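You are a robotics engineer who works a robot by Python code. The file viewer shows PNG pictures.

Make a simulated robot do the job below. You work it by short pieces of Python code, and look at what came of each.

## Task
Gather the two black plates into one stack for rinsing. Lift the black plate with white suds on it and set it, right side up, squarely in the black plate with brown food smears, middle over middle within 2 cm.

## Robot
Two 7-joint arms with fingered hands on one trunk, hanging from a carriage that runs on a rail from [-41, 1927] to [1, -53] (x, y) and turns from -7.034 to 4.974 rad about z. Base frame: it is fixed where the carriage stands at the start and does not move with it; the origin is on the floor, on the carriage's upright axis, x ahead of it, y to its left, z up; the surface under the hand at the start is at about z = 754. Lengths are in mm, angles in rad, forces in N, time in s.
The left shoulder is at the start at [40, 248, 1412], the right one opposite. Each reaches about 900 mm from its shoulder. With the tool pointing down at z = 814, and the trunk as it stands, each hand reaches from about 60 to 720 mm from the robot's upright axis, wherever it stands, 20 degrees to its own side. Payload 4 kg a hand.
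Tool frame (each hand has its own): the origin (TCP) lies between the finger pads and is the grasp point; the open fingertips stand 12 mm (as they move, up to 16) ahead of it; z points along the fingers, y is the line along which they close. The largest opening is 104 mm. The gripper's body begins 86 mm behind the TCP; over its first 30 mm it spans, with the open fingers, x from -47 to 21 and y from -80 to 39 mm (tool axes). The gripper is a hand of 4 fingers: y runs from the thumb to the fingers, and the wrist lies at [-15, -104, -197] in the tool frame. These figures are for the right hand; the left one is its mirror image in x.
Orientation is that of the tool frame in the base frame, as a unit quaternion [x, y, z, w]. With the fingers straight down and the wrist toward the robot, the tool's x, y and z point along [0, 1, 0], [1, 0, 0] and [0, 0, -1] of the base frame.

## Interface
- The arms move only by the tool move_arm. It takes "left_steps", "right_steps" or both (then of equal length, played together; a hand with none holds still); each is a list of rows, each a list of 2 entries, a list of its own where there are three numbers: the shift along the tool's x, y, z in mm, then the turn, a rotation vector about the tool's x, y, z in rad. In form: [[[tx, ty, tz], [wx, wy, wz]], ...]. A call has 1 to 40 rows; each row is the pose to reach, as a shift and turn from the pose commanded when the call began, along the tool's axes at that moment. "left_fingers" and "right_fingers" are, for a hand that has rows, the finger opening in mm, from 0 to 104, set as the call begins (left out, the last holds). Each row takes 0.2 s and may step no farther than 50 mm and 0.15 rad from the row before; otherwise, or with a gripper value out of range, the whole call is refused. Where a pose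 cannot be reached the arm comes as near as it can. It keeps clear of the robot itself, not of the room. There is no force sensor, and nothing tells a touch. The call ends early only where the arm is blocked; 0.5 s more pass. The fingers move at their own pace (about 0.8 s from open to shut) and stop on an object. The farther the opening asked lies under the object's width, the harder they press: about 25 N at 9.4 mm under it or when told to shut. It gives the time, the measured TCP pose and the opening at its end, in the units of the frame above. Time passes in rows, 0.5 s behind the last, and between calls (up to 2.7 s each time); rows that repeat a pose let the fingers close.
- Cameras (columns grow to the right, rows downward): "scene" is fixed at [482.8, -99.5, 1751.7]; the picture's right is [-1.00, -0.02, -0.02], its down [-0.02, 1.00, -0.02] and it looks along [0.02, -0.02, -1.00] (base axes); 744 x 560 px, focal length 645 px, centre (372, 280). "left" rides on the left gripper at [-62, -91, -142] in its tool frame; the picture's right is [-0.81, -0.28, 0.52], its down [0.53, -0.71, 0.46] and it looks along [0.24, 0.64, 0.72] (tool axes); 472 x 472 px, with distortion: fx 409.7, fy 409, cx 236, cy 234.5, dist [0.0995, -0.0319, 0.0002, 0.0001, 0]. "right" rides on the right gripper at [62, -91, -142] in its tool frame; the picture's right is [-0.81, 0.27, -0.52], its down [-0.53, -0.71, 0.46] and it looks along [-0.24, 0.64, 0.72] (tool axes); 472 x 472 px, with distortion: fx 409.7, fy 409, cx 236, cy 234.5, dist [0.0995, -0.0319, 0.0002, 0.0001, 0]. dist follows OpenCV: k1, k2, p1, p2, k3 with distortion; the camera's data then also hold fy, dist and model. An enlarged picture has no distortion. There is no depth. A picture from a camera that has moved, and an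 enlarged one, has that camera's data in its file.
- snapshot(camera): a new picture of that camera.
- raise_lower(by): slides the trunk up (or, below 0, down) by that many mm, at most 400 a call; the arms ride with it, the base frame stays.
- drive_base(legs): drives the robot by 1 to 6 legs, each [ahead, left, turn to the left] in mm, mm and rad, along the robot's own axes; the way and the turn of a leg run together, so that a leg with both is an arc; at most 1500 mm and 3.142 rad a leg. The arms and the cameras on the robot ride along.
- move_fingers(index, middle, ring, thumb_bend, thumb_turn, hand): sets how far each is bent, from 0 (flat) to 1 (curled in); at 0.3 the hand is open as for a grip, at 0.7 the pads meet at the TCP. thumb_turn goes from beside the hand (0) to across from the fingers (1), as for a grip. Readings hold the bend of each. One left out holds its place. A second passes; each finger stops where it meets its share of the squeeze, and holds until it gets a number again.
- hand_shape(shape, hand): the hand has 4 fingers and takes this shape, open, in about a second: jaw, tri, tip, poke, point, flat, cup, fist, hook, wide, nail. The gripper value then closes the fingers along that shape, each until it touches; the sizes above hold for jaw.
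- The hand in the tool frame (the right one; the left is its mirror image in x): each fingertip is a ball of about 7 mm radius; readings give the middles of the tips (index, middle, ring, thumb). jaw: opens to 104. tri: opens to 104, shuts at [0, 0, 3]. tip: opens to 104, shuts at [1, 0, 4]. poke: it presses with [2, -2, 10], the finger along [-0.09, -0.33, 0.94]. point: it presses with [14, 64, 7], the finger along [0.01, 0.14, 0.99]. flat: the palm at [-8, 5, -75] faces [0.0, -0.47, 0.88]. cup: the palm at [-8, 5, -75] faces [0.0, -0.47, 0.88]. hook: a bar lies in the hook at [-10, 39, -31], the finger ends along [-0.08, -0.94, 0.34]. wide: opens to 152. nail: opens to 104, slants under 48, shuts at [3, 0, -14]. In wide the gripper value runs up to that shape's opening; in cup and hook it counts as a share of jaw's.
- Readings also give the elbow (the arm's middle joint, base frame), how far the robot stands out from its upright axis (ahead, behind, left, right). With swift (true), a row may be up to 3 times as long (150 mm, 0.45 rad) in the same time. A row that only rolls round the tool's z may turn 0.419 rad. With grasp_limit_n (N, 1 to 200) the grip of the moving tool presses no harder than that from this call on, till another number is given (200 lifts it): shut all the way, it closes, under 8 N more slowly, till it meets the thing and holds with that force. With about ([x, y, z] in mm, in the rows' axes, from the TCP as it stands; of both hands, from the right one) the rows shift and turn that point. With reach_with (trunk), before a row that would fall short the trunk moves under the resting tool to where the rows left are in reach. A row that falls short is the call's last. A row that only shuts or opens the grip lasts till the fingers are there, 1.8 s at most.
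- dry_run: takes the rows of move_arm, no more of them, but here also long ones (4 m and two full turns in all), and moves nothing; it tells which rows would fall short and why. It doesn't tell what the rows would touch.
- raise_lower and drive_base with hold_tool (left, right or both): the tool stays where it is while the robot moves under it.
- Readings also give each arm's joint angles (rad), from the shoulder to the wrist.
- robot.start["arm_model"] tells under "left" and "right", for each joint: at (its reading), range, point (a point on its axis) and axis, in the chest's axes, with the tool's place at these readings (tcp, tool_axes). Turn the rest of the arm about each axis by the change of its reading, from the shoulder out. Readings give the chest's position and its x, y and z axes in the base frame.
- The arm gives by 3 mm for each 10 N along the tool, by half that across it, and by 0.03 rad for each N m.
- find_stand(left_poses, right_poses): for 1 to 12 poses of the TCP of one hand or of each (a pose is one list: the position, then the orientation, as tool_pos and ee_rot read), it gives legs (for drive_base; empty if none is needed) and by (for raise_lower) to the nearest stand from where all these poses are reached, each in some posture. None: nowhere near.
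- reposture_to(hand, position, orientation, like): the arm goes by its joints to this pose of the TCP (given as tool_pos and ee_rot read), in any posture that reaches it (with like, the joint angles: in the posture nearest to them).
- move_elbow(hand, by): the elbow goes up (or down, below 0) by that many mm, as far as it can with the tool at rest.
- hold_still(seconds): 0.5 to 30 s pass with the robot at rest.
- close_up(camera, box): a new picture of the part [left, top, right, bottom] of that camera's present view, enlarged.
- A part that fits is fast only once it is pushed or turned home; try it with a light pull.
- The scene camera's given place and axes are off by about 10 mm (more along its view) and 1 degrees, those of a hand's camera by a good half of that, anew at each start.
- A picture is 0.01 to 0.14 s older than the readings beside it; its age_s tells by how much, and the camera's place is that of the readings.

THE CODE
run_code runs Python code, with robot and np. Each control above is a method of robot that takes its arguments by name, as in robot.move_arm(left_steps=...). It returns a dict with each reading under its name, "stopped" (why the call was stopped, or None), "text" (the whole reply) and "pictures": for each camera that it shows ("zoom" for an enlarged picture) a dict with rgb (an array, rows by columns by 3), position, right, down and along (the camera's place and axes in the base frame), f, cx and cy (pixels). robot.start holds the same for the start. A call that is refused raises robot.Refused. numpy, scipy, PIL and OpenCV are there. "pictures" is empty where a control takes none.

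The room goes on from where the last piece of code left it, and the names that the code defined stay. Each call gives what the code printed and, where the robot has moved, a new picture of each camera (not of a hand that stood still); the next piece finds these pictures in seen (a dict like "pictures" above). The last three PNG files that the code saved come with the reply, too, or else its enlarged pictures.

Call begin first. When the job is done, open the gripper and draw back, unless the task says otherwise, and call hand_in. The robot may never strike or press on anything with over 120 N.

Request:
begin()

```text
The code runs in /workdir/runs/start0.
clock: 0.0
left_tool_pos: [492.5, 131.7, 1031.1]
left_ee_rot: [0.707, 0.707, 0.0, 0.0]
left_gripper_width: 103.7
left_shape: jaw
left_bend: [0.3, 0.3, 0.3, 0.3, 0.97]
left_fingertips: [[-6.4, 57.4, 3.1], [11.4, 59.5, 4.1], [28.8, 59.9, -0.6], [0.0, -58.7, 2.3]]
left_joint angles: [0.101, 0.206, -0.414, 2.04, -0.049, -1.463, 0.463]
left_elbow: [98.4, 304.5, 1097.4]
right_tool_pos: [542.2, -377.5, 1000.3]
right_ee_rot: [0.707, 0.707, 0.0, 0.001]
right_gripper_width: 103.6
right_shape: jaw
right_bend: [0.3, 0.3, 0.3, 0.3, 0.97]
right_fingertips: [[6.0, 57.8, 3.7], [-11.3, 59.0, 3.7], [-28.1, 59.3, -0.3], [0.2, -59.0, 1.7]]
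right_joint angles: [0.079, 0.616, -0.063, 1.777, 0.52, -1.143, 0.187]
right_elbow: [90.7, -433.2, 1149.8]
trunk travel left (down, up): [-534.0, 229.0]
robot x, y, heading: [1.8, -2.4, 0.002]
stands out: [619.0, 94.0, 370.0, 507.0]
chest position: [-0.3, -0.0, 1411.5]
chest axes: [[1.0, 0.0, 0.0], [0.0, 1.0, 0.0], [0.0, 0.0, 1.0]]
at 0 s; pictures: scene, right, left
```

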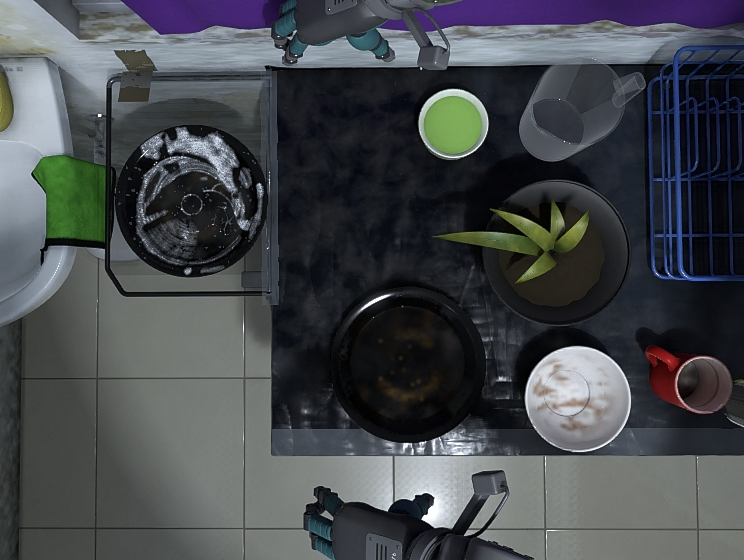

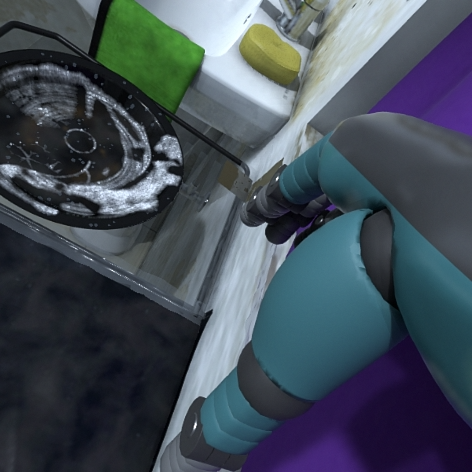

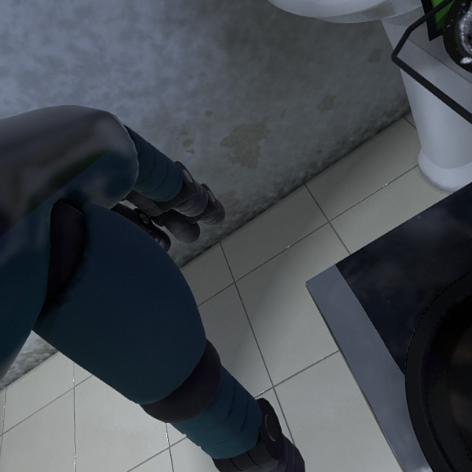

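```python
import json
print({k:v for k,v in robot.start.items() if k not in('pictures','text')})
for k,p in robot.start['pictures'].items():
    print(k,{a:b for a,b in p.items() if a!='rgb'})
z1=robot.close_up(camera='scene',box=[80,40,320,320])
z2=robot.close_up(camera='scene',box=[300,260,520,470])
z3=robot.close_up(camera='right',box=[0,0,260,330])
for z in (z1,z2,z3): print({a:b for a,b in z['pictures']['zoom'].items() if a!='rgb'}, z['pictures']['zoom']['rgb'].shape)
```

```text
{'stopped': None, 'clock': 0.0, 'left_tool_pos': [492.5, 131.7, 1031.1], 'left_ee_rot': [0.707, 0.707, 0.0, 0.0], 'left_gripper_width': 103.7, 'left_shape': 'jaw', 'left_bend': [0.3, 0.3, 0.3, 0.3, 0.97], 'left_fingertips': [[-6.4, 57.4, 3.1], [11.4, 59.5, 4.1], [28.8, 59.9, -0.6], [0.0, -58.7, 2.3]], 'left_joint angles': [0.101, 0.206, -0.414, 2.04, -0.049, -1.463, 0.463], 'left_elbow': [98.4, 304.5, 1097.4], 'right_tool_pos': [542.2, -377.5, 1000.3], 'right_ee_rot': [0.707, 0.707, 0.0, 0.001], 'right_gripper_width': 103.6, 'right_shape': 'jaw', 'right_bend': [0.3, 0.3, 0.3, 0.3, 0.97], 'right_fingertips': [[6.0, 57.8, 3.7], [-11.3, 59.0, 3.7], [-28.1, 59.3, -0.3], [0.2, -59.0, 1.7]], 'right_joint angles': [0.079, 0.616, -0.063, 1.777, 0.52, -1.143, 0.187], 'right_elbow': [90.7, -433.2, 1149.8], 'trunk travel left (down, up)': [-534.0, 229.0], 'robot x, y, heading': [1.8, -2.4, 0.002], 'stands out': [619.0, 94.0, 370.0, 507.0], 'chest position': [-0.3, -0.0, 1411.5], 'chest axes': [[1.0, 0.0, 0.0], [0.0, 1.0, 0.0], [0.0, 0.0, 1.0]], 'arm_model': {'left': {'at': [0.10071, 0.2063, -0.41452, 2.03977, -0.04869, -1.46259, 0.46321], 'range': [[-1.15192, 2.96706], [-0.40143, 2.56563], [-2.56563, 2.56563], [0.03491, 2.51327], [-2.86234, 2.86234], [-2.00713, 2.00713], [-3.00197, 3.00197]], 'point':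 [[40.0, 176.5, 0.0], [40.0, 248.3, 0.0], [49.6, 268.2, -94.8], [100.2, 302.6, -315.7], [202.9, 252.8, -291.7], [388.2, 146.6, -184.4], [421.3, 146.6, -228.3]], 'axis': [[0.0, -1.0, 0.0], [0.9949, 0.0, 0.1006], [-0.0985, -0.2049, 0.9738], [-0.3818, -0.8959, -0.2271], [-0.7752, 0.4442, -0.4491], [-0.3568, -0.8946, -0.2689], [-0.6019, 0.0001, 0.7986]], 'slides': [False, False, False, False, False, False, False], 'tcp': [492.7, 131.6, -381.6], 'tool_axes': [[0.0, 1.0, -0.0001], [1.0, 0.0, 0.0001], [0.0001, -0.0001, -1.0]]}, 'right': {'at': [0.07871, 0.61628, -0.06301, 1.77605, 0.52028, -1.14337, 0.18605], 'range': [[-1.15192, 2.96706], [-0.40143, 2.56563], [-2.56563, 2.56563], [0.03491, 2.51327], [-2.86234, 2.86234], [-2.00713, 2.00713], [-3.00197, 3.00197]], 'point': [[40.0, -176.5, 0.0], [40.0, -248.3, 0.0], [46.2, -304.5, -79.2], [91.5, -434.3, -262.6], [208.1, -432.4, -263.6], [438.5, -392.2, -214.1], [471.6, -392.3, -258.0]], 'axis': [[0.0, -1.0, 0.0], [-0.9969, 0.0, -0.0787], [0.0642, -0.5781, -0.8135], [0.0174, -0.8144, 0.5801], [0.9637, 0.1682, 0.2071], [0.1475, -0.9827, 0.1117], [0.6018, -0.0004, -0.7986]], 'slides': [False, False, False, False, False, False, False], 'tcp': [542.9, -377.3, -411.3], 'tool_axes': [[0.0003, 1.0, -0.0003], [1.0, -0.0003, 0.0], [0.0, -0.0003, -1.0]]}}}
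scene {'position': array([ 482.8,  -99.5, 1751.7]), 'right': array([-0.9996, -0.021 , -0.02  ]), 'down': array([-0.0206,  0.9995, -0.0231]), 'along': array([ 0.0205, -0.0227, -0.9995]), 'f': 645.1, 'cx': 372.0, 'cy': 280.0, 'age_s': 0.101}
right {'position': array([ 453.6, -314.9, 1142.6]), 'right': array([ 0.2743, -0.8112,  0.5165]), 'down': array([-0.7133, -0.5319, -0.4565]), 'along': array([ 0.645 , -0.2431, -0.7245]), 'f': 409.7, 'cx': 236.0, 'cy': 234.5, 'fy': 409.0, 'dist': array([ 0.0995, -0.0319,  0.0002,  0.0001,  0.    ]), 'model': 'radial', 'age_s': 0.028}
left {'position': array([ 401.9,   69.9, 1172.9]), 'right': array([-0.2767, -0.8096, -0.5177]), 'down': array([-0.7123,  0.5344, -0.4551]), 'along': array([ 0.6451,  0.2429, -0.7244]), 'f': 409.7, 'cx': 236.0, 'cy': 234.5, 'fy': 409.0, 'dist': array([ 0.0995, -0.0319,  0.0002,  0.0001,  0.    ]), 'model': 'radial', 'age_s': 0.043}
{'position': array([ 482.8,  -99.5, 1751.7]), 'right': array([-0.9996, -0.021 , -0.02  ]), 'down': array([-0.0206,  0.9995, -0.0231]), 'along': array([ 0.0205, -0.0227, -0.9995]), 'f': 1290.2, 'cx': 716.0, 'cy': 480.0, 'age_s': 0.101} (560, 744, 3)
{'position': array([ 482.8,  -99.5, 1751.7]), 'right': array([-0.9996, -0.021 , -0.02  ]), 'down': array([-0.0206,  0.9995, -0.0231]), 'along': array([ 0.0205, -0.0227, -0.9995]), 'f': 1720.2, 'cx': 270.7, 'cy': 53.3, 'age_s': 0.101} (560, 744, 3)
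{'position': array([ 453.6, -314.9, 1142.6]), 'right': array([ 0.2743, -0.8112,  0.5165]), 'down': array([-0.7133, -0.5319, -0.4565]), 'along': array([ 0.645 , -0.2431, -0.7245]), 'f': 597.4, 'cx': 337.8, 'cy': 333.2, 'age_s': 0.028} (472, 472, 3)
at 0 s; pictures: 002_zoom.png, 003_zoom.png, 004_zoom.png
```

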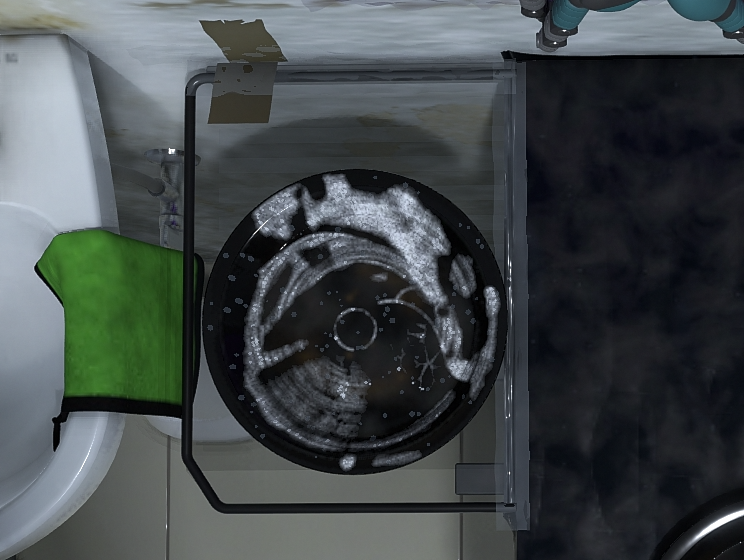

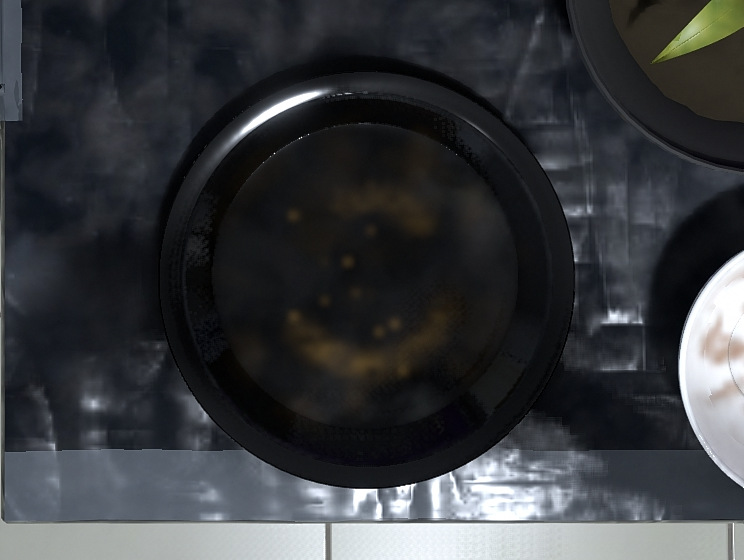

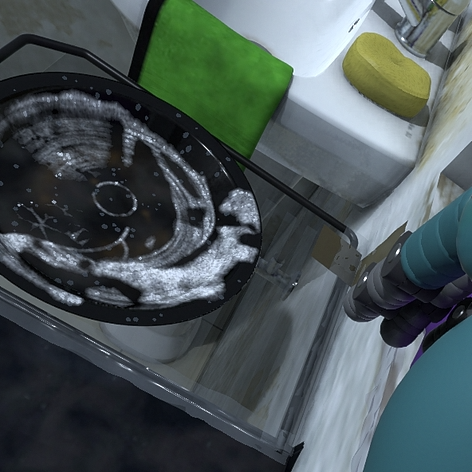

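```python
import cv2
from scipy.spatial.transform import Rotation as Rot, Slerp
from PIL import Image
np.set_printoptions(precision=3,suppress=True)
def ray(p,u,v):
    if 'dist' in p and p.get('dist') is not None:
        K=np.array([[p['f'],0,p['cx']],[0,p.get('fy',p['f']),p['cy']],[0,0,1]])
        x,y=cv2.undistortPoints(np.array([[[u,v]]],float),K,np.array(p['dist'],float))[0,0]
    else:
        x,y=(u-p['cx'])/p['f'],(v-p['cy'])/p['f']
    d=x*np.array(p['right'])+y*np.array(p['down'])+np.array(p['along'])
    return np.array(p['position'],float),d/np.linalg.norm(d)
def onz(p,u,v,z):
    o,d=ray(p,u,v); return o+d*(z-o[2])/d[2]
def proj(p,P):
    P=np.atleast_2d(P)-np.array(p['position'])
    c=np.stack([P@p['right'],P@p['down'],P@p['along']],1)
    x,y=c[:,0]/c[:,2],c[:,1]/c[:,2]
    if 'dist' in p and p.get('dist') is not None:
        k1,k2,p1,p2,k3=p['dist']; r2=x*x+y*y; s=1+k1*r2+k2*r2*r2+k3*r2**3
        x,y=x*s+2*p1*x*y+p2*(r2+2*x*x),y*s+p1*(r2+2*y*y)+2*p2*x*y
    return np.stack([p['f']*x+p['cx'],p.get('fy',p['f'])*y+p['cy']],1)
def tri(obs):
    A=np.zeros((3,3));b=np.zeros(3);R=[]
    for p,u,v in obs:
        o,d=ray(p,u,v);M=np.eye(3)-np.outer(d,d);A+=M;b+=M@o;R.append((o,M))
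    X=np.linalg.solve(A,b)
    return X,[round(float(np.linalg.norm(M@(X-o))),1) for o,M in R]
S0=robot.start['pictures']['scene'];R0=robot.start['pictures']['right'];L0=robot.start['pictures']['left']
Z1,Z2,Z3=[z['pictures']['zoom'] for z in (z1,z2,z3)]
print('suds centre',tri([(Z1,355,329),(Z3,115,198)]))
print('counter far-back corner',tri([(Z1,502,52),(Z3,303,443)]))
print('counter far-front corner',tri([(S0,272,456),(L0,306,283)]))
print('rail corner',tri([(Z1,192,82),(Z3,352,236)]))
print('rail bend1',tri([(Z1,187,457),(Z3,25,38)]))
print('rail bend2',tri([(Z1,219,508),(L0,393,57)]))
print('towel corner',tri([(Z1,35,267),(Z3,292,69)]))
for z in (754,775,790):
    print(z,'smear',onz(Z2,367,280,z),np.linalg.norm(onz(Z2,160,280,z)-onz(Z2,575,280,z)),'suds',onz(Z1,355,321,z),np.linalg.norm(onz(Z1,203,321,z)-onz(Z1,508,321,z)))
for n,(u,v) in dict(plant=(556,252),leaf=(432,237),bowl=(578,398),cup=(453,123),jug=(570,110),c1=(272,456),c2=(272,68),c3=(740,66)).items(): print(n,onz(S0,u,v,754))
```

```text
suds centre (array([ 784.109, -231.878,  761.868]), [1.5, 1.5])
counter far-back corner (array([ 674.218, -446.087,  771.498]), [1.2, 1.2])
counter far-front corner (array([652.083, 152.419, 751.55 ]), [0.7, 0.7])
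rail corner (array([ 920.512, -423.782,  755.348]), [2.1, 2.1])
rail bend1 (array([ 890.101, -113.367,  770.938]), [24.7, 24.7])
rail bend2 (array([889.475, -93.421, 753.992]), [1.2, 1.2])
towel corner (array([1016.67 , -276.118,  802.761]), [6.6, 6.6])
754 smear [444.853   7.705 754.   ] 239.60204416350496 suds [ 787.557 -240.438  754.   ] 239.37735207272888
775 smear [445.651   5.448 775.   ] 234.55880177858606 suds [ 781.143 -237.471  775.   ] 234.33883909936276
790 smear [446.222   3.836 790.   ] 230.95648578935814 suds [ 776.561 -235.352  790.   ] 230.7399012612442
plant [ 220.789 -171.106  754.   ]
leaf [ 411.852 -190.583  754.   ]
bowl [184.046  52.035 754.   ]
cup [ 382.67  -368.442  754.   ]
jug [ 202.442 -391.497  754.   ]
c1 [651.785 152.482 754.   ]
c2 [ 666.661 -450.54   754.   ]
c3 [ -57.091 -463.721  754.   ]
at 0 s; pictures: none, as the robot has not moved
```

```python
st=dict(robot.start)
cmd={h:(np.array(st[h+'_tool_pos'],float),Rot.from_quat(st[h+'_ee_rot'])) for h in('left','right')}
def meas(h): return np.array(st[h+'_tool_pos'],float),Rot.from_quat(st[h+'_ee_rot'])
def upd(r):
    for k,v in r.items():
        if k not in('pictures',): st[k]=v
    return r
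def show(r,hands=('left','right')):
    print('t',r.get('clock'),'stopped',r.get('stopped'),'base',r.get('robot x, y, heading'),'chest',r.get('chest position'))
    for h in hands:
        print(h,r.get(h+'_tool_pos'),r.get(h+'_ee_rot'),'w',r.get(h+'_gripper_width'),'bend',r.get(h+'_bend'),'\n   q',r.get(h+'_joint angles'),'elbow',r.get(h+'_elbow'),'\n   tips',r.get(h+'_fingertips'))
def nsteps(a,b,mm,rad):
    return max(1,int(np.ceil(np.linalg.norm(b[0]-a[0])/mm-1e-6)),int(np.ceil((a[1].inv()*b[1]).magnitude()/rad-1e-6)))
def interp(a,b,n):
    rv=(a[1].inv()*b[1]).as_rotvec()
    return [(a[0]+(b[0]-a[0])*i/n,a[1]*Rot.from_rotvec(rv*i/n)) for i in range(1,n+1)]
def torows(h,poses):
    p0,r0=cmd[h]
    return [[r0.inv().apply(p-p0).tolist(),(r0.inv()*r).as_rotvec().tolist()] for p,r in poses]
def plan(tg,mm=30,rad=0.1,hold=0):
    # tg: {hand:[pose,...]}
    k=len(next(iter(tg.values()))); out={h:[] for h in tg}; cur={h:cmd[h] for h in tg}
    for i in range(k):
        n=max(nsteps(cur[h],(np.array(tg[h][i][0],float),tg[h][i][1]),mm,rad) for h in tg)
        for h in tg:
            b=(np.array(tg[h][i][0],float),tg[h][i][1]); out[h]+=interp(cur[h],b,n); cur[h]=b
    for h in tg: out[h]+=[cur[h]]*hold
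    return out
def go(tg,mm=30,rad=0.1,hold=0,**kw):
    out=plan(tg,mm,rad,hold); n=len(next(iter(out.values())))
    for s in range(0,n,40):
        a={h+'_steps':torows(h,out[h][s:s+40]) for h in out}
        r=upd(robot.move_arm(**a,**kw))
        bad=r['stopped']
        for h in out:
            cmd[h]=out[h][min(n,s+40)-1]
            m=meas(h);e=np.linalg.norm(m[0]-cmd[h][0]);ea=(m[1].inv()*cmd[h][1]).magnitude()
            if bad or e>6 or ea>0.05: print('!!',h,'err',e,ea,bad, r['text'][:400])
            if bad: cmd[h]=m
        if bad: break
    return r
def dry(tg,mm=60,rad=0.2):
    out=plan(tg,mm,rad)
    r=robot.dry_run(**{h+'_steps':torows(h,out[h]) for h in out}); print(r['text']); return r
CAM={'left':(np.array([-62,-91,-142.]),np.array([[-0.81,-0.28,0.52],[0.53,-0.71,0.46],[0.24,0.64,0.72]])),'right':(np.array([62,-91,-142.]),np.array([[-0.81,0.27,-0.52],[-0.53,-0.71,0.46],[-0.24,0.64,0.72]]))}
def Rz(a): return Rot.from_euler('z',a,degrees=True)
def Ry(a): return Rot.from_euler('y',a,degrees=True)
def Rx(a): return Rot.from_euler('x',a,degrees=True)
DOWN=Rot.from_quat([0.70711,0.70711,0,0])
def info(h,p,R):
    p=np.array(p,float);c,M=CAM[h]
    print('cam',p+R.apply(c),'look',R.apply(M[2]),'right',R.apply(M[0]),'wrist',p+R.apply([15 if h=='left' else -15,-104,-197]))
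Rv=Rz(-75)*Ry(-35)*DOWN
info('left',[560,260,800],Rv)
dry({'left':[([540,280,1000],Rz(-40)*Ry(-15)*DOWN),([560,260,800],Rv)]})
```

```text
cam [459.739 394.629 864.124] look [ 0.474 -0.843 -0.223] right [-0.765 -0.276 -0.587] wrist [523.194 455.316 901.721]
left hand would fall short: row 8 (row 8: the arm is stretched; short by 40.0 mm and 0.14 rad; the last pose is in reach with the trunk moved by -200.0 mm; with reach_with the robot looks for a place from which the rows are in reach)
left fingertips at the last pose, as now bent (base frame): [[567.0, 211.0, 830.0], [584.0, 214.0, 830.0], [600.0, 220.0, 834.0], [548.0, 305.0, 764.0]]
at 0 s; pictures: scene
```

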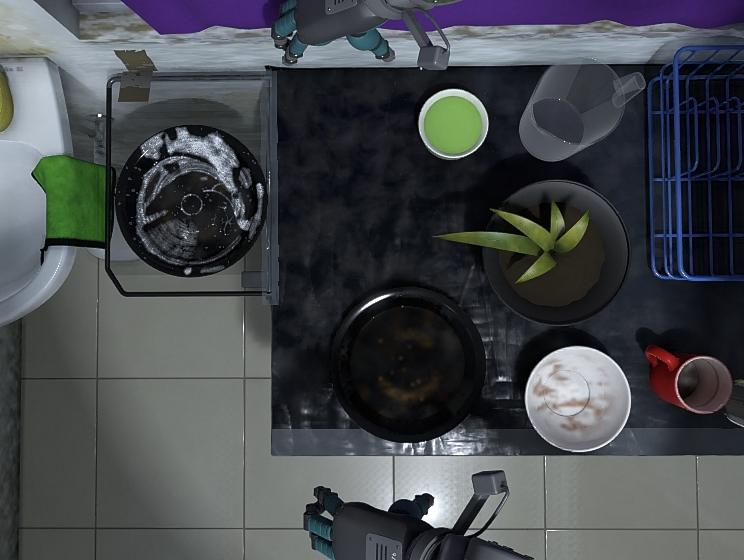

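```python
Rv=Rz(-100)*Ry(-30)*DOWN
info('left',[420,230,960],Rv)
tg={'left':[([460,250,1010],Rz(-50)*Ry(-15)*DOWN),([420,230,960],Rv)]}
r=dry(tg)
if 'short' not in r['text']:
    r=go(tg); show(r); V1=r['pictures']
```

```text
cam [ 384.956  388.299 1037.476] look [ 0.078 -0.942 -0.304] right [-0.801  0.123 -0.59 ] wrist [ 467.516  413.097 1078.607]
every row is in reach
left fingertips at the last pose, as now bent (base frame): [[405.0, 180.0, 986.0], [422.0, 176.0, 985.0], [439.0, 174.0, 989.0], [429.0, 279.0, 928.0]]
t 4.5 stopped None base [1.8, -2.4, 0.002] chest [-0.4, 0.1, 1411.5]
left [421.2, 228.8, 959.7] [0.962, -0.085, -0.022, 0.257] w 103.7 bend [0.3, 0.3, 0.3, 0.3, 0.97] 
   q [0.223, 0.648, -0.344, 1.34, 1.857, -1.552, -1.745] elbow [126.1, 434.5, 1159.3] 
   tips [[-6.4, 57.4, 3.1], [11.4, 59.5, 4.1], [28.8, 59.9, -0.6], [0.0, -58.7, 2.3]]
right [542.2, -377.4, 1000.2] [0.707, 0.707, 0.0, 0.001] w 103.6 bend [0.3, 0.3, 0.3, 0.3, 0.97] 
   q [0.079, 0.616, -0.063, 1.777, 0.52, -1.143, 0.187] elbow [90.7, -433.2, 1149.8] 
   tips [[6.0, 57.8, 3.7], [-11.3, 59.0, 3.7], [-28.1, 59.3, -0.3], [0.2, -59.0, 1.7]]
at 5 s; pictures: scene, left
```

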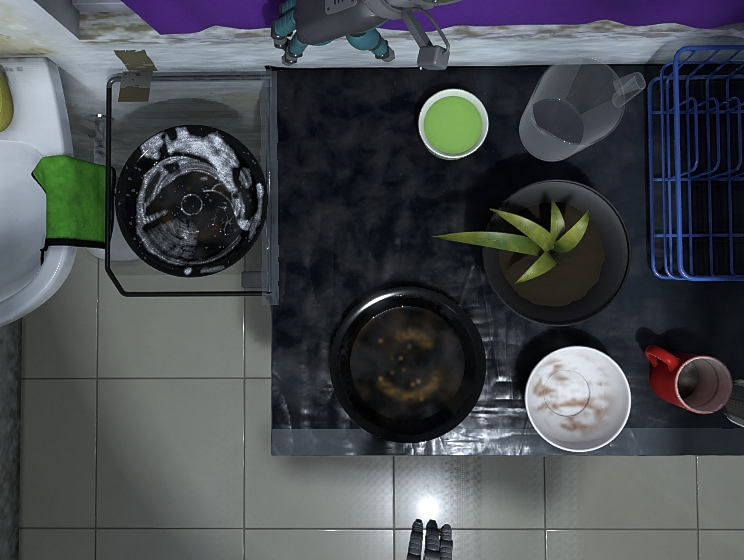

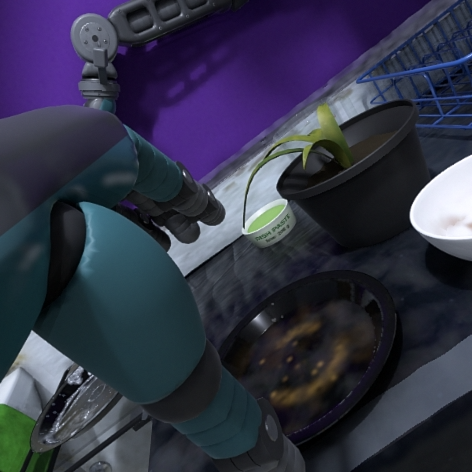

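```python
L1=V1['left']
print('leaf tip',tri([(S0,432,237),(L1,244,232)]))
print('leaf arch',tri([(S0,500,240),(L1,290,138)]))
print('leaf 2',tri([(S0,513,283),(L1,325,103)]))
Rv=Rz(-125)*Ry(-45)*DOWN
info('left',[370,240,1000],Rv)
tg={'left':[([370,240,1000],Rv)]}
r=dry(tg)
if 'short' not in r['text']:
    r=go(tg); show(r,['left']); V2=r['pictures']
```

```text
Traceback (most recent call last):
  File "code5", line 2, in <module>
    L1=V1['left']
       ~~^^^^^^^^
KeyError: 'left'
at 5 s; pictures: none, as the robot has not moved
```

```python
print(V1.keys(),seen.keys())
L1=seen['left']
print('leaf tip',tri([(S0,432,237),(L1,244,232)]))
print('leaf arch',tri([(S0,500,240),(L1,290,138)]))
print('leaf 2',tri([(S0,513,283),(L1,325,103)]))
Rv=Rz(-125)*Ry(-45)*DOWN
info('left',[370,240,1000],Rv)
tg={'left':[([370,240,1000],Rv)]}
r=dry(tg)
if 'short' not in r['text']:
    r=go(tg); show(r,['left'])
```

```text
dict_keys([]) dict_keys(['scene', 'right', 'left'])
leaf tip (array([ 419.539, -181.724,  850.16 ]), [0.8, 0.8])
leaf arch (array([ 314.369, -170.763,  919.745]), [21.7, 21.7])
leaf 2 (array([ 285.288, -109.383,  938.117]), [37.3, 37.3])
cam [ 413.713  410.522 1036.062] look [-0.355 -0.925 -0.057] right [-0.761  0.326 -0.566] wrist [ 504.367  405.744 1065.761]
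every row is in reach
left fingertips at the last pose, as now bent (base frame): [[340.0, 208.0, 1038.0], [354.0, 197.0, 1038.0], [369.0, 189.0, 1042.0], [393.0, 273.0, 956.0]]
t 6.3 stopped None base [1.8, -2.4, 0.002] chest [-0.0, 0.3, 1411.9]
left [369.2, 239.7, 998.2] [0.881, -0.279, -0.113, 0.365] w 103.7 bend [0.3, 0.3, 0.3, 0.3, 0.97] 
   q [0.431, 0.674, -0.607, 1.15, 2.115, -1.96, -1.937] elbow [173.9, 436.2, 1178.2] 
   tips [[-6.4, 57.4, 3.1], [11.4, 59.5, 4.1], [28.8, 59.9, -0.6], [0.0, -58.7, 2.3]]
at 6 s; pictures: scene, left
```

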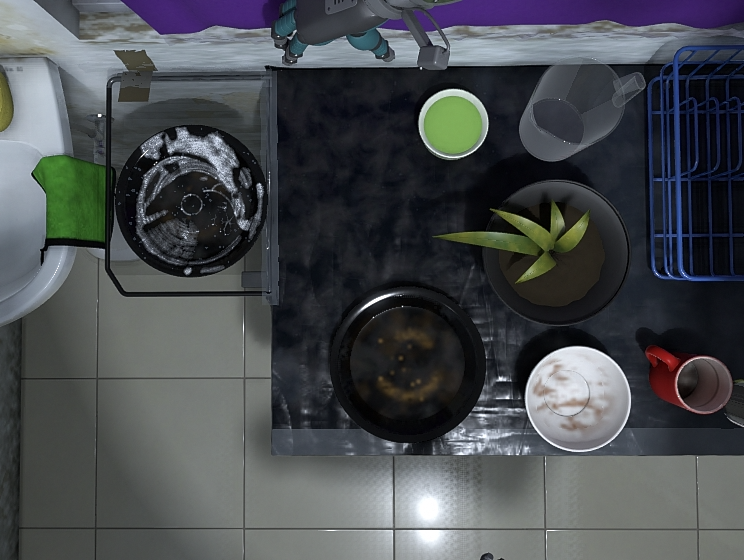

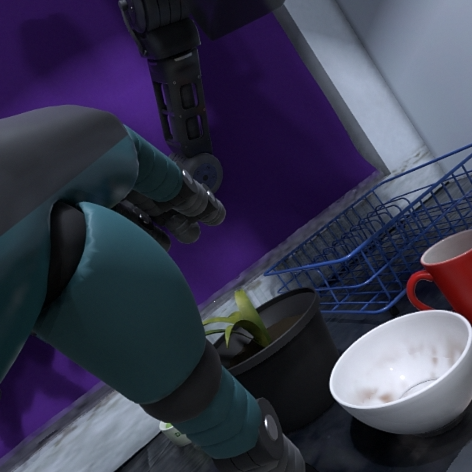

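```python
L2=seen['left']
print('leaf top',tri([(L2,239,290),(L1,325,103)]))
print('bowl/pot/rack')
print('rack corner',tri([(L2,265,273),(L1,356,79)]))
r=go({'left':[([500,230,1000],Rz(-70)*Ry(-25)*DOWN)]})
def sync():
    for h in cmd: cmd[h]=meas(h)
r=upd(robot.drive_base(legs=[[0,100,0]])); sync(); show(r)
r=upd(robot.raise_lower(by=-100)); sync(); show(r)
Rv=Rz(-75)*Ry(-45)*DOWN
info('left',[540,250,770],Rv)
tg={'left':[([540,250,770],Rv)]}
r=dry(tg)
```

```text
leaf top (array([ 154.78 , -442.217,  880.424]), [0.5, 0.5])
bowl/pot/rack
rack corner (array([  77.023, -455.716,  875.181]), [2.5, 2.5])
t 10.5 stopped None base [-1.1, 98.0, 0.001] chest [-2.4, 100.0, 1411.4]
left [498.5, 332.3, 999.6] [0.961, 0.169, 0.039, 0.216] w 103.7 bend [0.3, 0.3, 0.3, 0.3, 0.97] 
   q [0.229, 0.86, -0.478, 1.571, 1.944, -0.93, -1.375] elbow [110.7, 587.1, 1201.7] 
   tips [[-6.4, 57.4, 3.1], [11.4, 59.5, 4.1], [28.8, 59.9, -0.6], [0.0, -58.7, 2.3]]
right [542.1, -275.7, 1000.1] [0.707, 0.708, 0.0, 0.001] w 103.6 bend [0.3, 0.3, 0.3, 0.3, 0.97] 
   q [0.079, 0.616, -0.063, 1.777, 0.52, -1.143, 0.187] elbow [89.5, -334.9, 1148.9] 
   tips [[6.0, 57.8, 3.7], [-11.3, 59.0, 3.7], [-28.1, 59.3, -0.3], [0.2, -59.0, 1.7]]
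t 12.5 stopped None base [-1.1, 98.5, 0.001] chest [-1.8, 99.5, 1311.6]
left [497.8, 330.8, 901.1] [0.961, 0.169, 0.039, 0.216] w 103.7 bend [0.3, 0.3, 0.3, 0.3, 0.97] 
   q [0.229, 0.862, -0.476, 1.573, 1.944, -0.93, -1.374] elbow [111.0, 586.5, 1102.2] 
   tips [[-6.4, 57.4, 3.1], [11.4, 59.5, 4.1], [28.8, 59.9, -0.6], [0.0, -58.7, 2.3]]
right [542.0, -275.8, 901.4] [0.707, 0.708, 0.0, 0.001] w 103.6 bend [0.3, 0.3, 0.3, 0.3, 0.97] 
   q [0.079, 0.616, -0.061, 1.778, 0.52, -1.145, 0.187] elbow [87.9, -331.3, 1050.3] 
   tips [[6.0, 57.8, 3.7], [-11.3, 59.0, 3.7], [-28.1, 59.3, -0.3], [0.2, -59.0, 1.7]]
cam [437.471 393.095 806.062] look [ 0.481 -0.867 -0.057] right [-0.738 -0.374 -0.566] wrist [499.402 459.469 835.761]
every row is in reach
left fingertips at the last pose, as now bent (base frame): [[545.0, 207.0, 807.0], [562.0, 210.0, 807.0], [578.0, 217.0, 811.0], [529.0, 290.0, 725.0]]
at 12 s; pictures: scene, right, left
```

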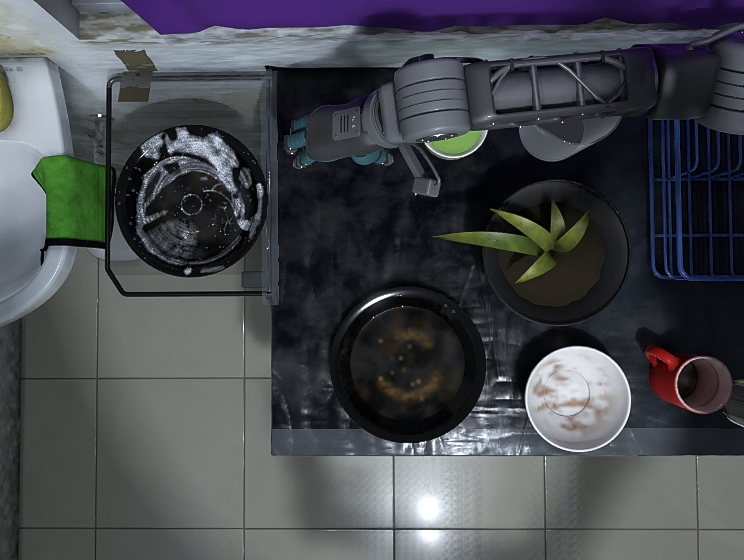

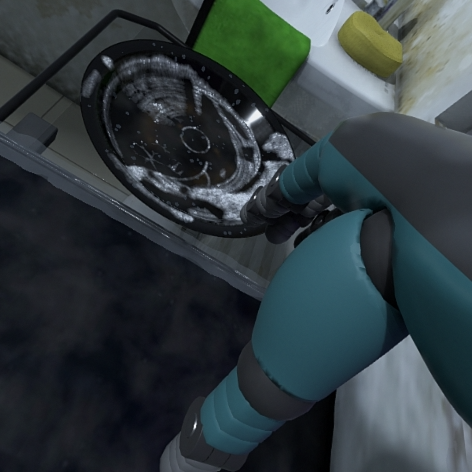

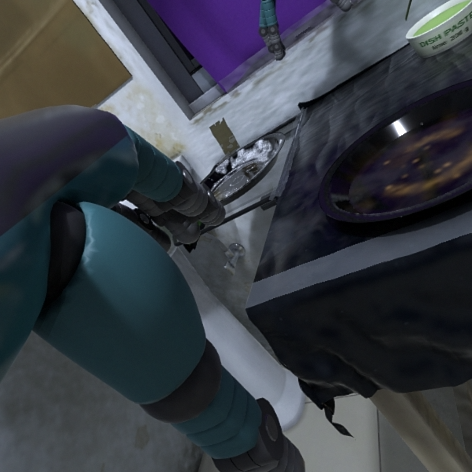

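```python
R3=seen['right'];L3=seen['left']
Rv=Rz(-78)*Ry(-45)*DOWN
info('left',[560,280,735],Rv)
tg={'left':[([560,280,735],Rv)]}
r=dry(tg)
if 'short' not in r['text']:
    r=go(tg); show(r,['left'])
    L4=robot.snapshot(camera='left')['pictures']['left']
    print(proj(L4,[[446,5,775],[781,-237,775]]))
```

```text
cam [465.1   428.265 771.062] look [ 0.435 -0.891 -0.057] right [-0.757 -0.334 -0.566] wrist [530.42  491.307 800.761]
left hand would fall short: row 4 (row 4: the arm is stretched; short by 39.0 mm and 0.07 rad; the last pose is in reach with the trunk moved by -150.0 mm; with reach_with the robot looks for a place from which the rows are in reach)
left fingertips at the last pose, as now bent (base frame): [[563.0, 237.0, 772.0], [580.0, 239.0, 772.0], [596.0, 245.0, 776.0], [551.0, 320.0, 690.0]]
at 12 s; pictures: scene
```

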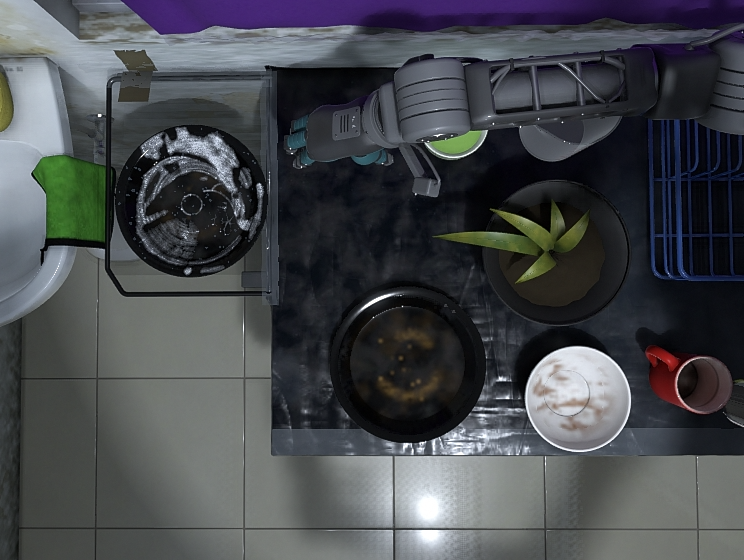

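```python
Rv=Rz(-74)*Ry(-45)*DOWN
info('left',[500,280,742],Rv)
tg={'left':[([500,280,742],Rv)]}
r=dry(tg)
if 'short' not in r['text']:
    r=go(tg); show(r,['left'])
    L4=robot.snapshot(camera='left')['pictures']['left']
    print(proj(L4,[[446,5,775],[781,-237,775]]))
```

```text
cam [394.989 421.284 778.062] look [ 0.496 -0.858 -0.057] right [-0.732 -0.386 -0.566] wrist [455.753 488.729 807.761]
every row is in reach
left fingertips at the last pose, as now bent (base frame): [[506.0, 238.0, 779.0], [522.0, 241.0, 779.0], [538.0, 248.0, 783.0], [488.0, 320.0, 697.0]]
t 14.2 stopped None base [-1.1, 98.5, 0.001] chest [-2.2, 99.7, 1311.6]
left [497.1, 281.4, 742.3] [0.915, 0.129, 0.056, 0.379] w 103.7 bend [0.3, 0.3, 0.3, 0.3, 0.97] 
   q [0.428, 0.33, -0.396, 0.538, 2.129, -1.358, -2.208] elbow [188.7, 444.9, 1039.9] 
   tips [[-6.4, 57.4, 3.1], [11.4, 59.5, 4.1], [28.8, 59.9, -0.6], [0.0, -58.7, 2.3]]
[[369.585 121.689]
 [221.781 219.804]]
at 14 s; pictures: scene, left
```

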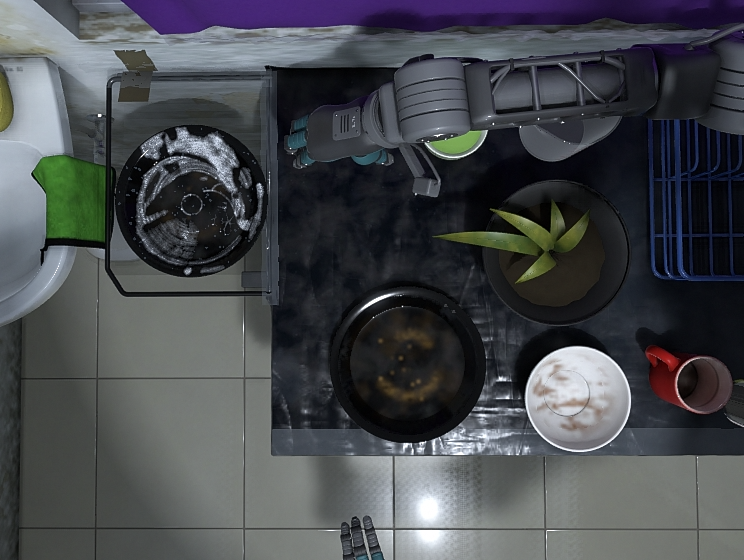

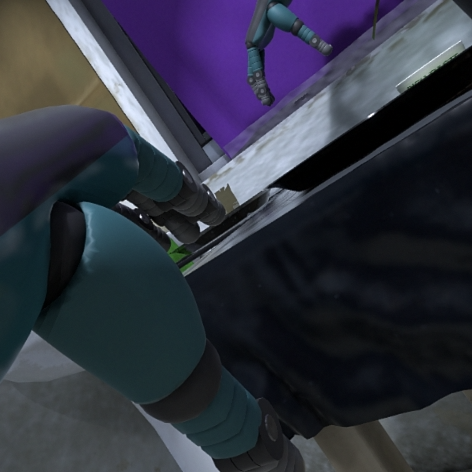

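```python
def level(p,target,f,W=1000,H=500,gamma=0.55,up=(0,0,1)):
    o=np.array(p['position'],float);a=np.array(target,float)-o;a/=np.linalg.norm(a)
    r=np.cross(a,up);r/=np.linalg.norm(r);d=np.cross(a,r)
    u,v=np.meshgrid(np.arange(W),np.arange(H))
    P=o+100*(a+((u.ravel()-W/2)/f)[:,None]*r+((v.ravel()-H/2)/f)[:,None]*d)
    uv=proj(p,P).astype(np.float32).reshape(H,W,2)
    im=cv2.remap(np.ascontiguousarray(p['rgb']),uv[...,0],uv[...,1],cv2.INTER_CUBIC)
    im=(255*(im/255.)**gamma).astype(np.uint8)
    return dict(rgb=im,position=o,right=r,down=d,along=a,f=f,cx=W/2,cy=H/2)
def save(p,n): Image.fromarray(p['rgb'] if isinstance(p,dict) else p).save(n+'.png')
def zoom(cam,box): return robot.close_up(camera=cam,box=[int(b) for b in box])['pictures']['zoom']
def zoomat(cam,P,half):
    p=robot.snapshot(camera=cam)['pictures'][cam];u,v=proj(p,P)[0];h,w=p['rgb'].shape[:2]
    u=np.clip(u,half,w-half);v=np.clip(v,half,h-half)
    return zoom(cam,[u-half,v-half,u+half,v+half])
za=zoom('left',[250,120,360,230]); A=level(za,[535,5,770],2600,900,500); save(A,'a')
zb=zoom('left',[170,150,300,280]); B=level(zb,[760,-237,770],2400,900,500); save(B,'b')
zc=zoom('left',[220,0,350,130]); C=level(zc,[542,-276,930],2000,700,600,0.8); save(C,'c')
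```

```text
at 14 s; pictures: a.png, b.png, c.png
```

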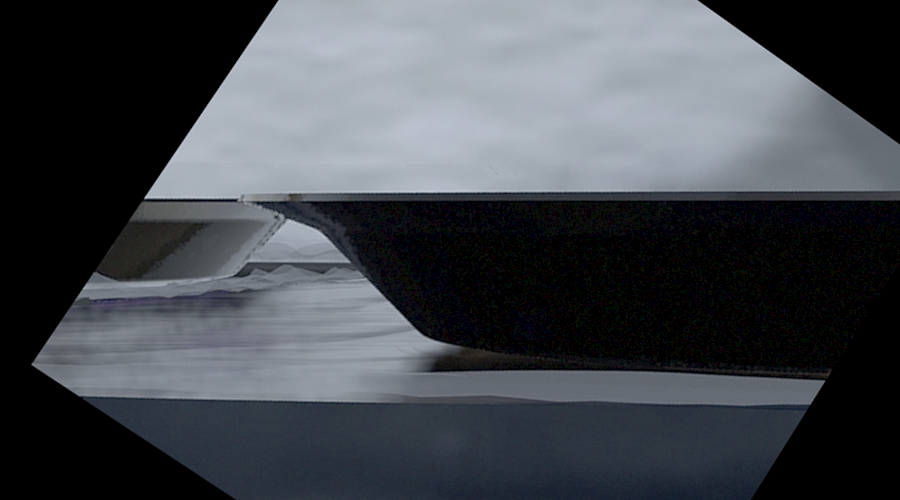

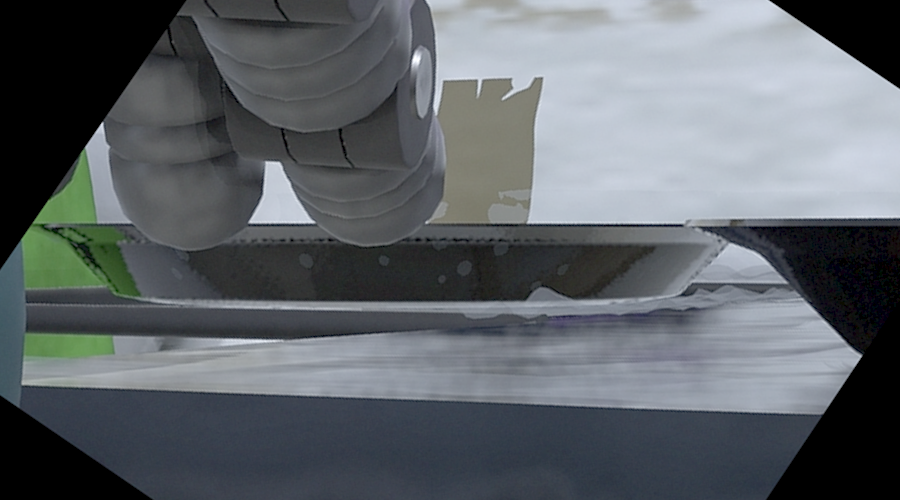

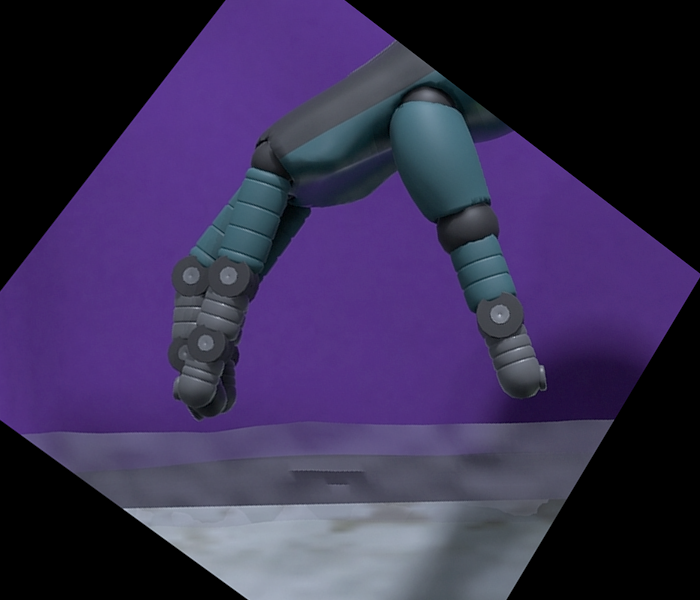

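```python
ims=[]
for w in (30,0):
    r=go({'right':[cmd['right']]},hold=2,right_fingers=w); show(r,['right'])
    zc=zoom('left',[235,10,335,110]); C=level(zc,[542,-276,925],3000,600,600,0.8); ims.append(C['rgb'])
save(np.hstack(ims),'c')
print(proj(C,[[542,-276,901.4],[552,-276,901.4],[542,-276,911.4]]))
```

```text
t 15.9 stopped None base [-1.1, 98.5, 0.001] chest [-1.9, 99.6, 1311.6]
right [541.9, -275.0, 900.3] [0.707, 0.708, 0.0, 0.001] w 29.3 bend [0.59, 0.59, 0.58, 0.59, 1.0] 
   q [0.079, 0.616, -0.063, 1.777, 0.52, -1.145, 0.185] elbow [87.9, -331.3, 1050.3] 
   tips [[5.6, 21.9, 4.2], [-10.9, 21.7, 3.9], [-26.1, 22.5, -0.3], [-0.1, -22.6, 2.9]]
t 17.9 stopped None base [-1.1, 98.5, 0.001] chest [-1.9, 99.6, 1311.6]
right [541.9, -275.1, 900.3] [0.707, 0.708, 0.0, 0.001] w 0.2 bend [0.7, 0.72, 0.71, 0.7, 1.0] 
   q [0.079, 0.616, -0.063, 1.777, 0.52, -1.145, 0.185] elbow [87.9, -331.3, 1050.3] 
   tips [[8.1, 3.5, 3.7], [-10.6, 0.8, 2.9], [-27.2, 4.5, 0.3], [-0.9, -0.2, 0.3]]
[[300.    395.843]
 [259.577 397.293]
 [300.    355.08 ]]
at 18 s; pictures: scene, right, c.png
```

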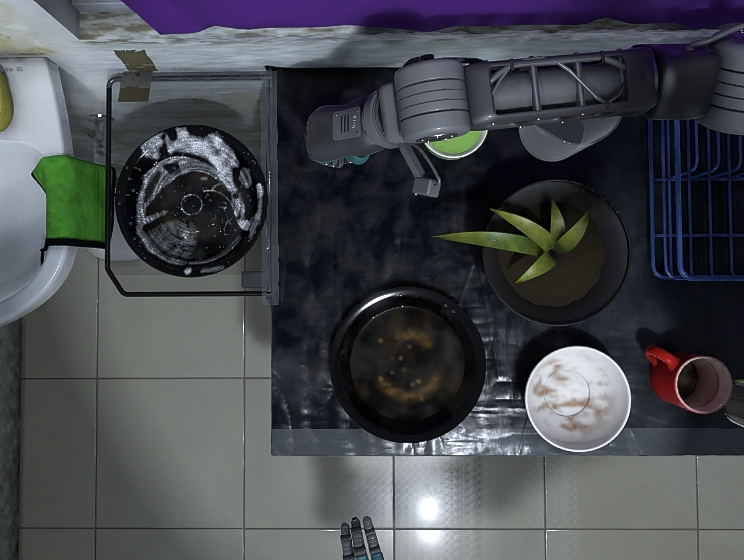

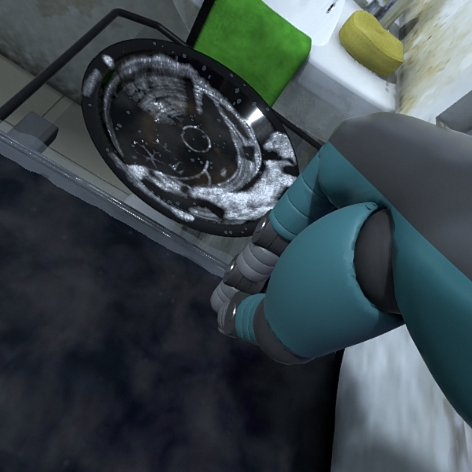

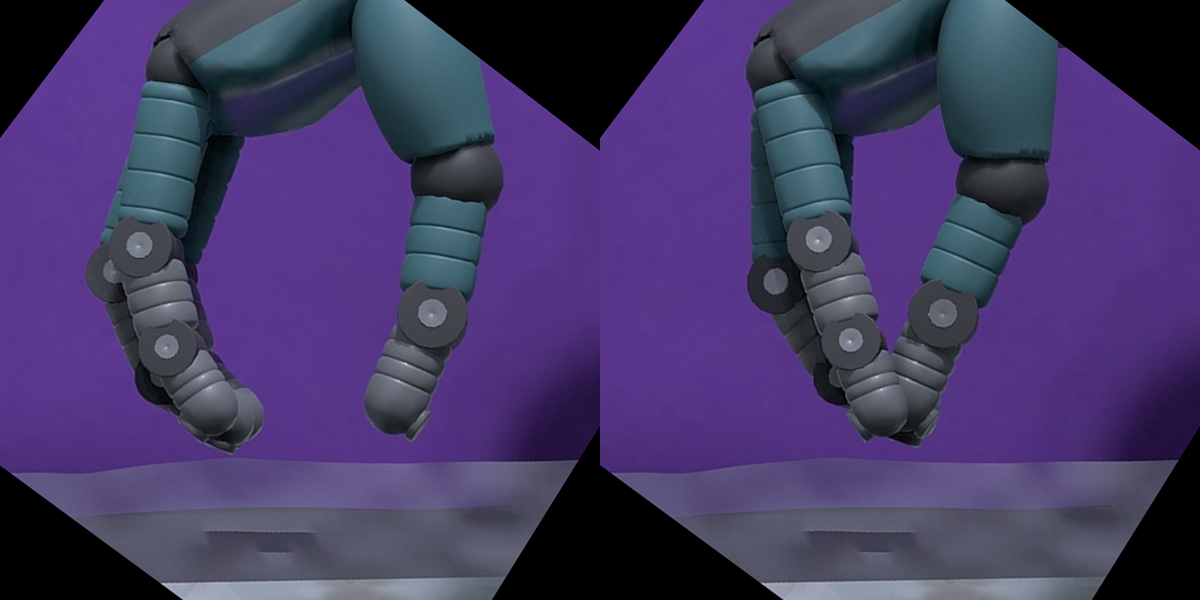

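```python
r=go({'right':[([542,-276,901],Rz(12)*DOWN)]},hold=1,right_fingers=104)
ims=[]
def side():
    zc=zoom('left',[225,0,345,120]); return level(zc,[542,-276,930],2150,450,400,0.8)
for f,t in [(0.15,1.0),(0.3,0.9),(0.4,0.8),(0.5,0.7),(0.8,0.3),(1.0,0.15)]:
    if f>0.6: robot.move_fingers(hand='right',thumb_bend=t)
    r=upd(robot.move_fingers(hand='right',index=f,middle=f,ring=f,thumb_bend=t,thumb_turn=1.0))
    print(f,t,r['right_bend'],r['right_fingertips'])
    C=side(); im=C['rgb'].copy()
    p,R=meas('right')
    for u,v in proj(C,p+R.apply(r['right_fingertips'])): cv2.circle(im,(int(u),int(v)),2,(255,255,0),-1)
    ims.append(im)
save(np.vstack([np.hstack(ims[:3]),np.hstack(ims[3:])]),'c')
```

```text
0.15 1.0 [0.15, 0.15, 0.15, 1.0, 0.72] [[8.4, 77.5, -6.9], [-10.7, 85.9, -2.1], [-30.7, 79.9, -8.7], [10.6, 34.5, -30.6]]
0.3 0.9 [0.3, 0.3, 0.3, 0.97, 0.47] [[5.9, 59.2, 3.0], [-10.2, 59.0, 4.6], [-27.7, 60.1, 0.0], [30.0, 24.9, -21.4]]
0.4 0.8 [0.39, 0.4, 0.4, 0.93, 0.35] [[6.3, 47.7, 4.3], [-10.2, 45.6, 3.8], [-28.2, 47.2, 0.4], [51.9, 6.8, -13.4]]
0.5 0.7 [0.5, 0.5, 0.5, 0.72, 0.67] [[6.7, 33.2, 3.4], [-11.2, 32.5, 4.2], [-27.2, 33.5, 0.3], [44.8, -10.4, -4.3]]
0.8 0.3 [0.79, 0.79, 0.78, 0.33, 0.98] [[5.2, -9.7, -12.2], [-9.8, -7.6, -15.1], [-24.4, -8.7, -15.4], [0.0, -59.0, 2.1]]
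1.0 0.15 [0.87, 0.92, 0.92, 0.15, 0.99] [[3.9, -18.7, -31.0], [-10.2, -19.0, -42.3], [-23.0, -21.9, -46.5], [1.5, -70.9, -3.2]]
at 31 s; pictures: scene, right, c.png
```

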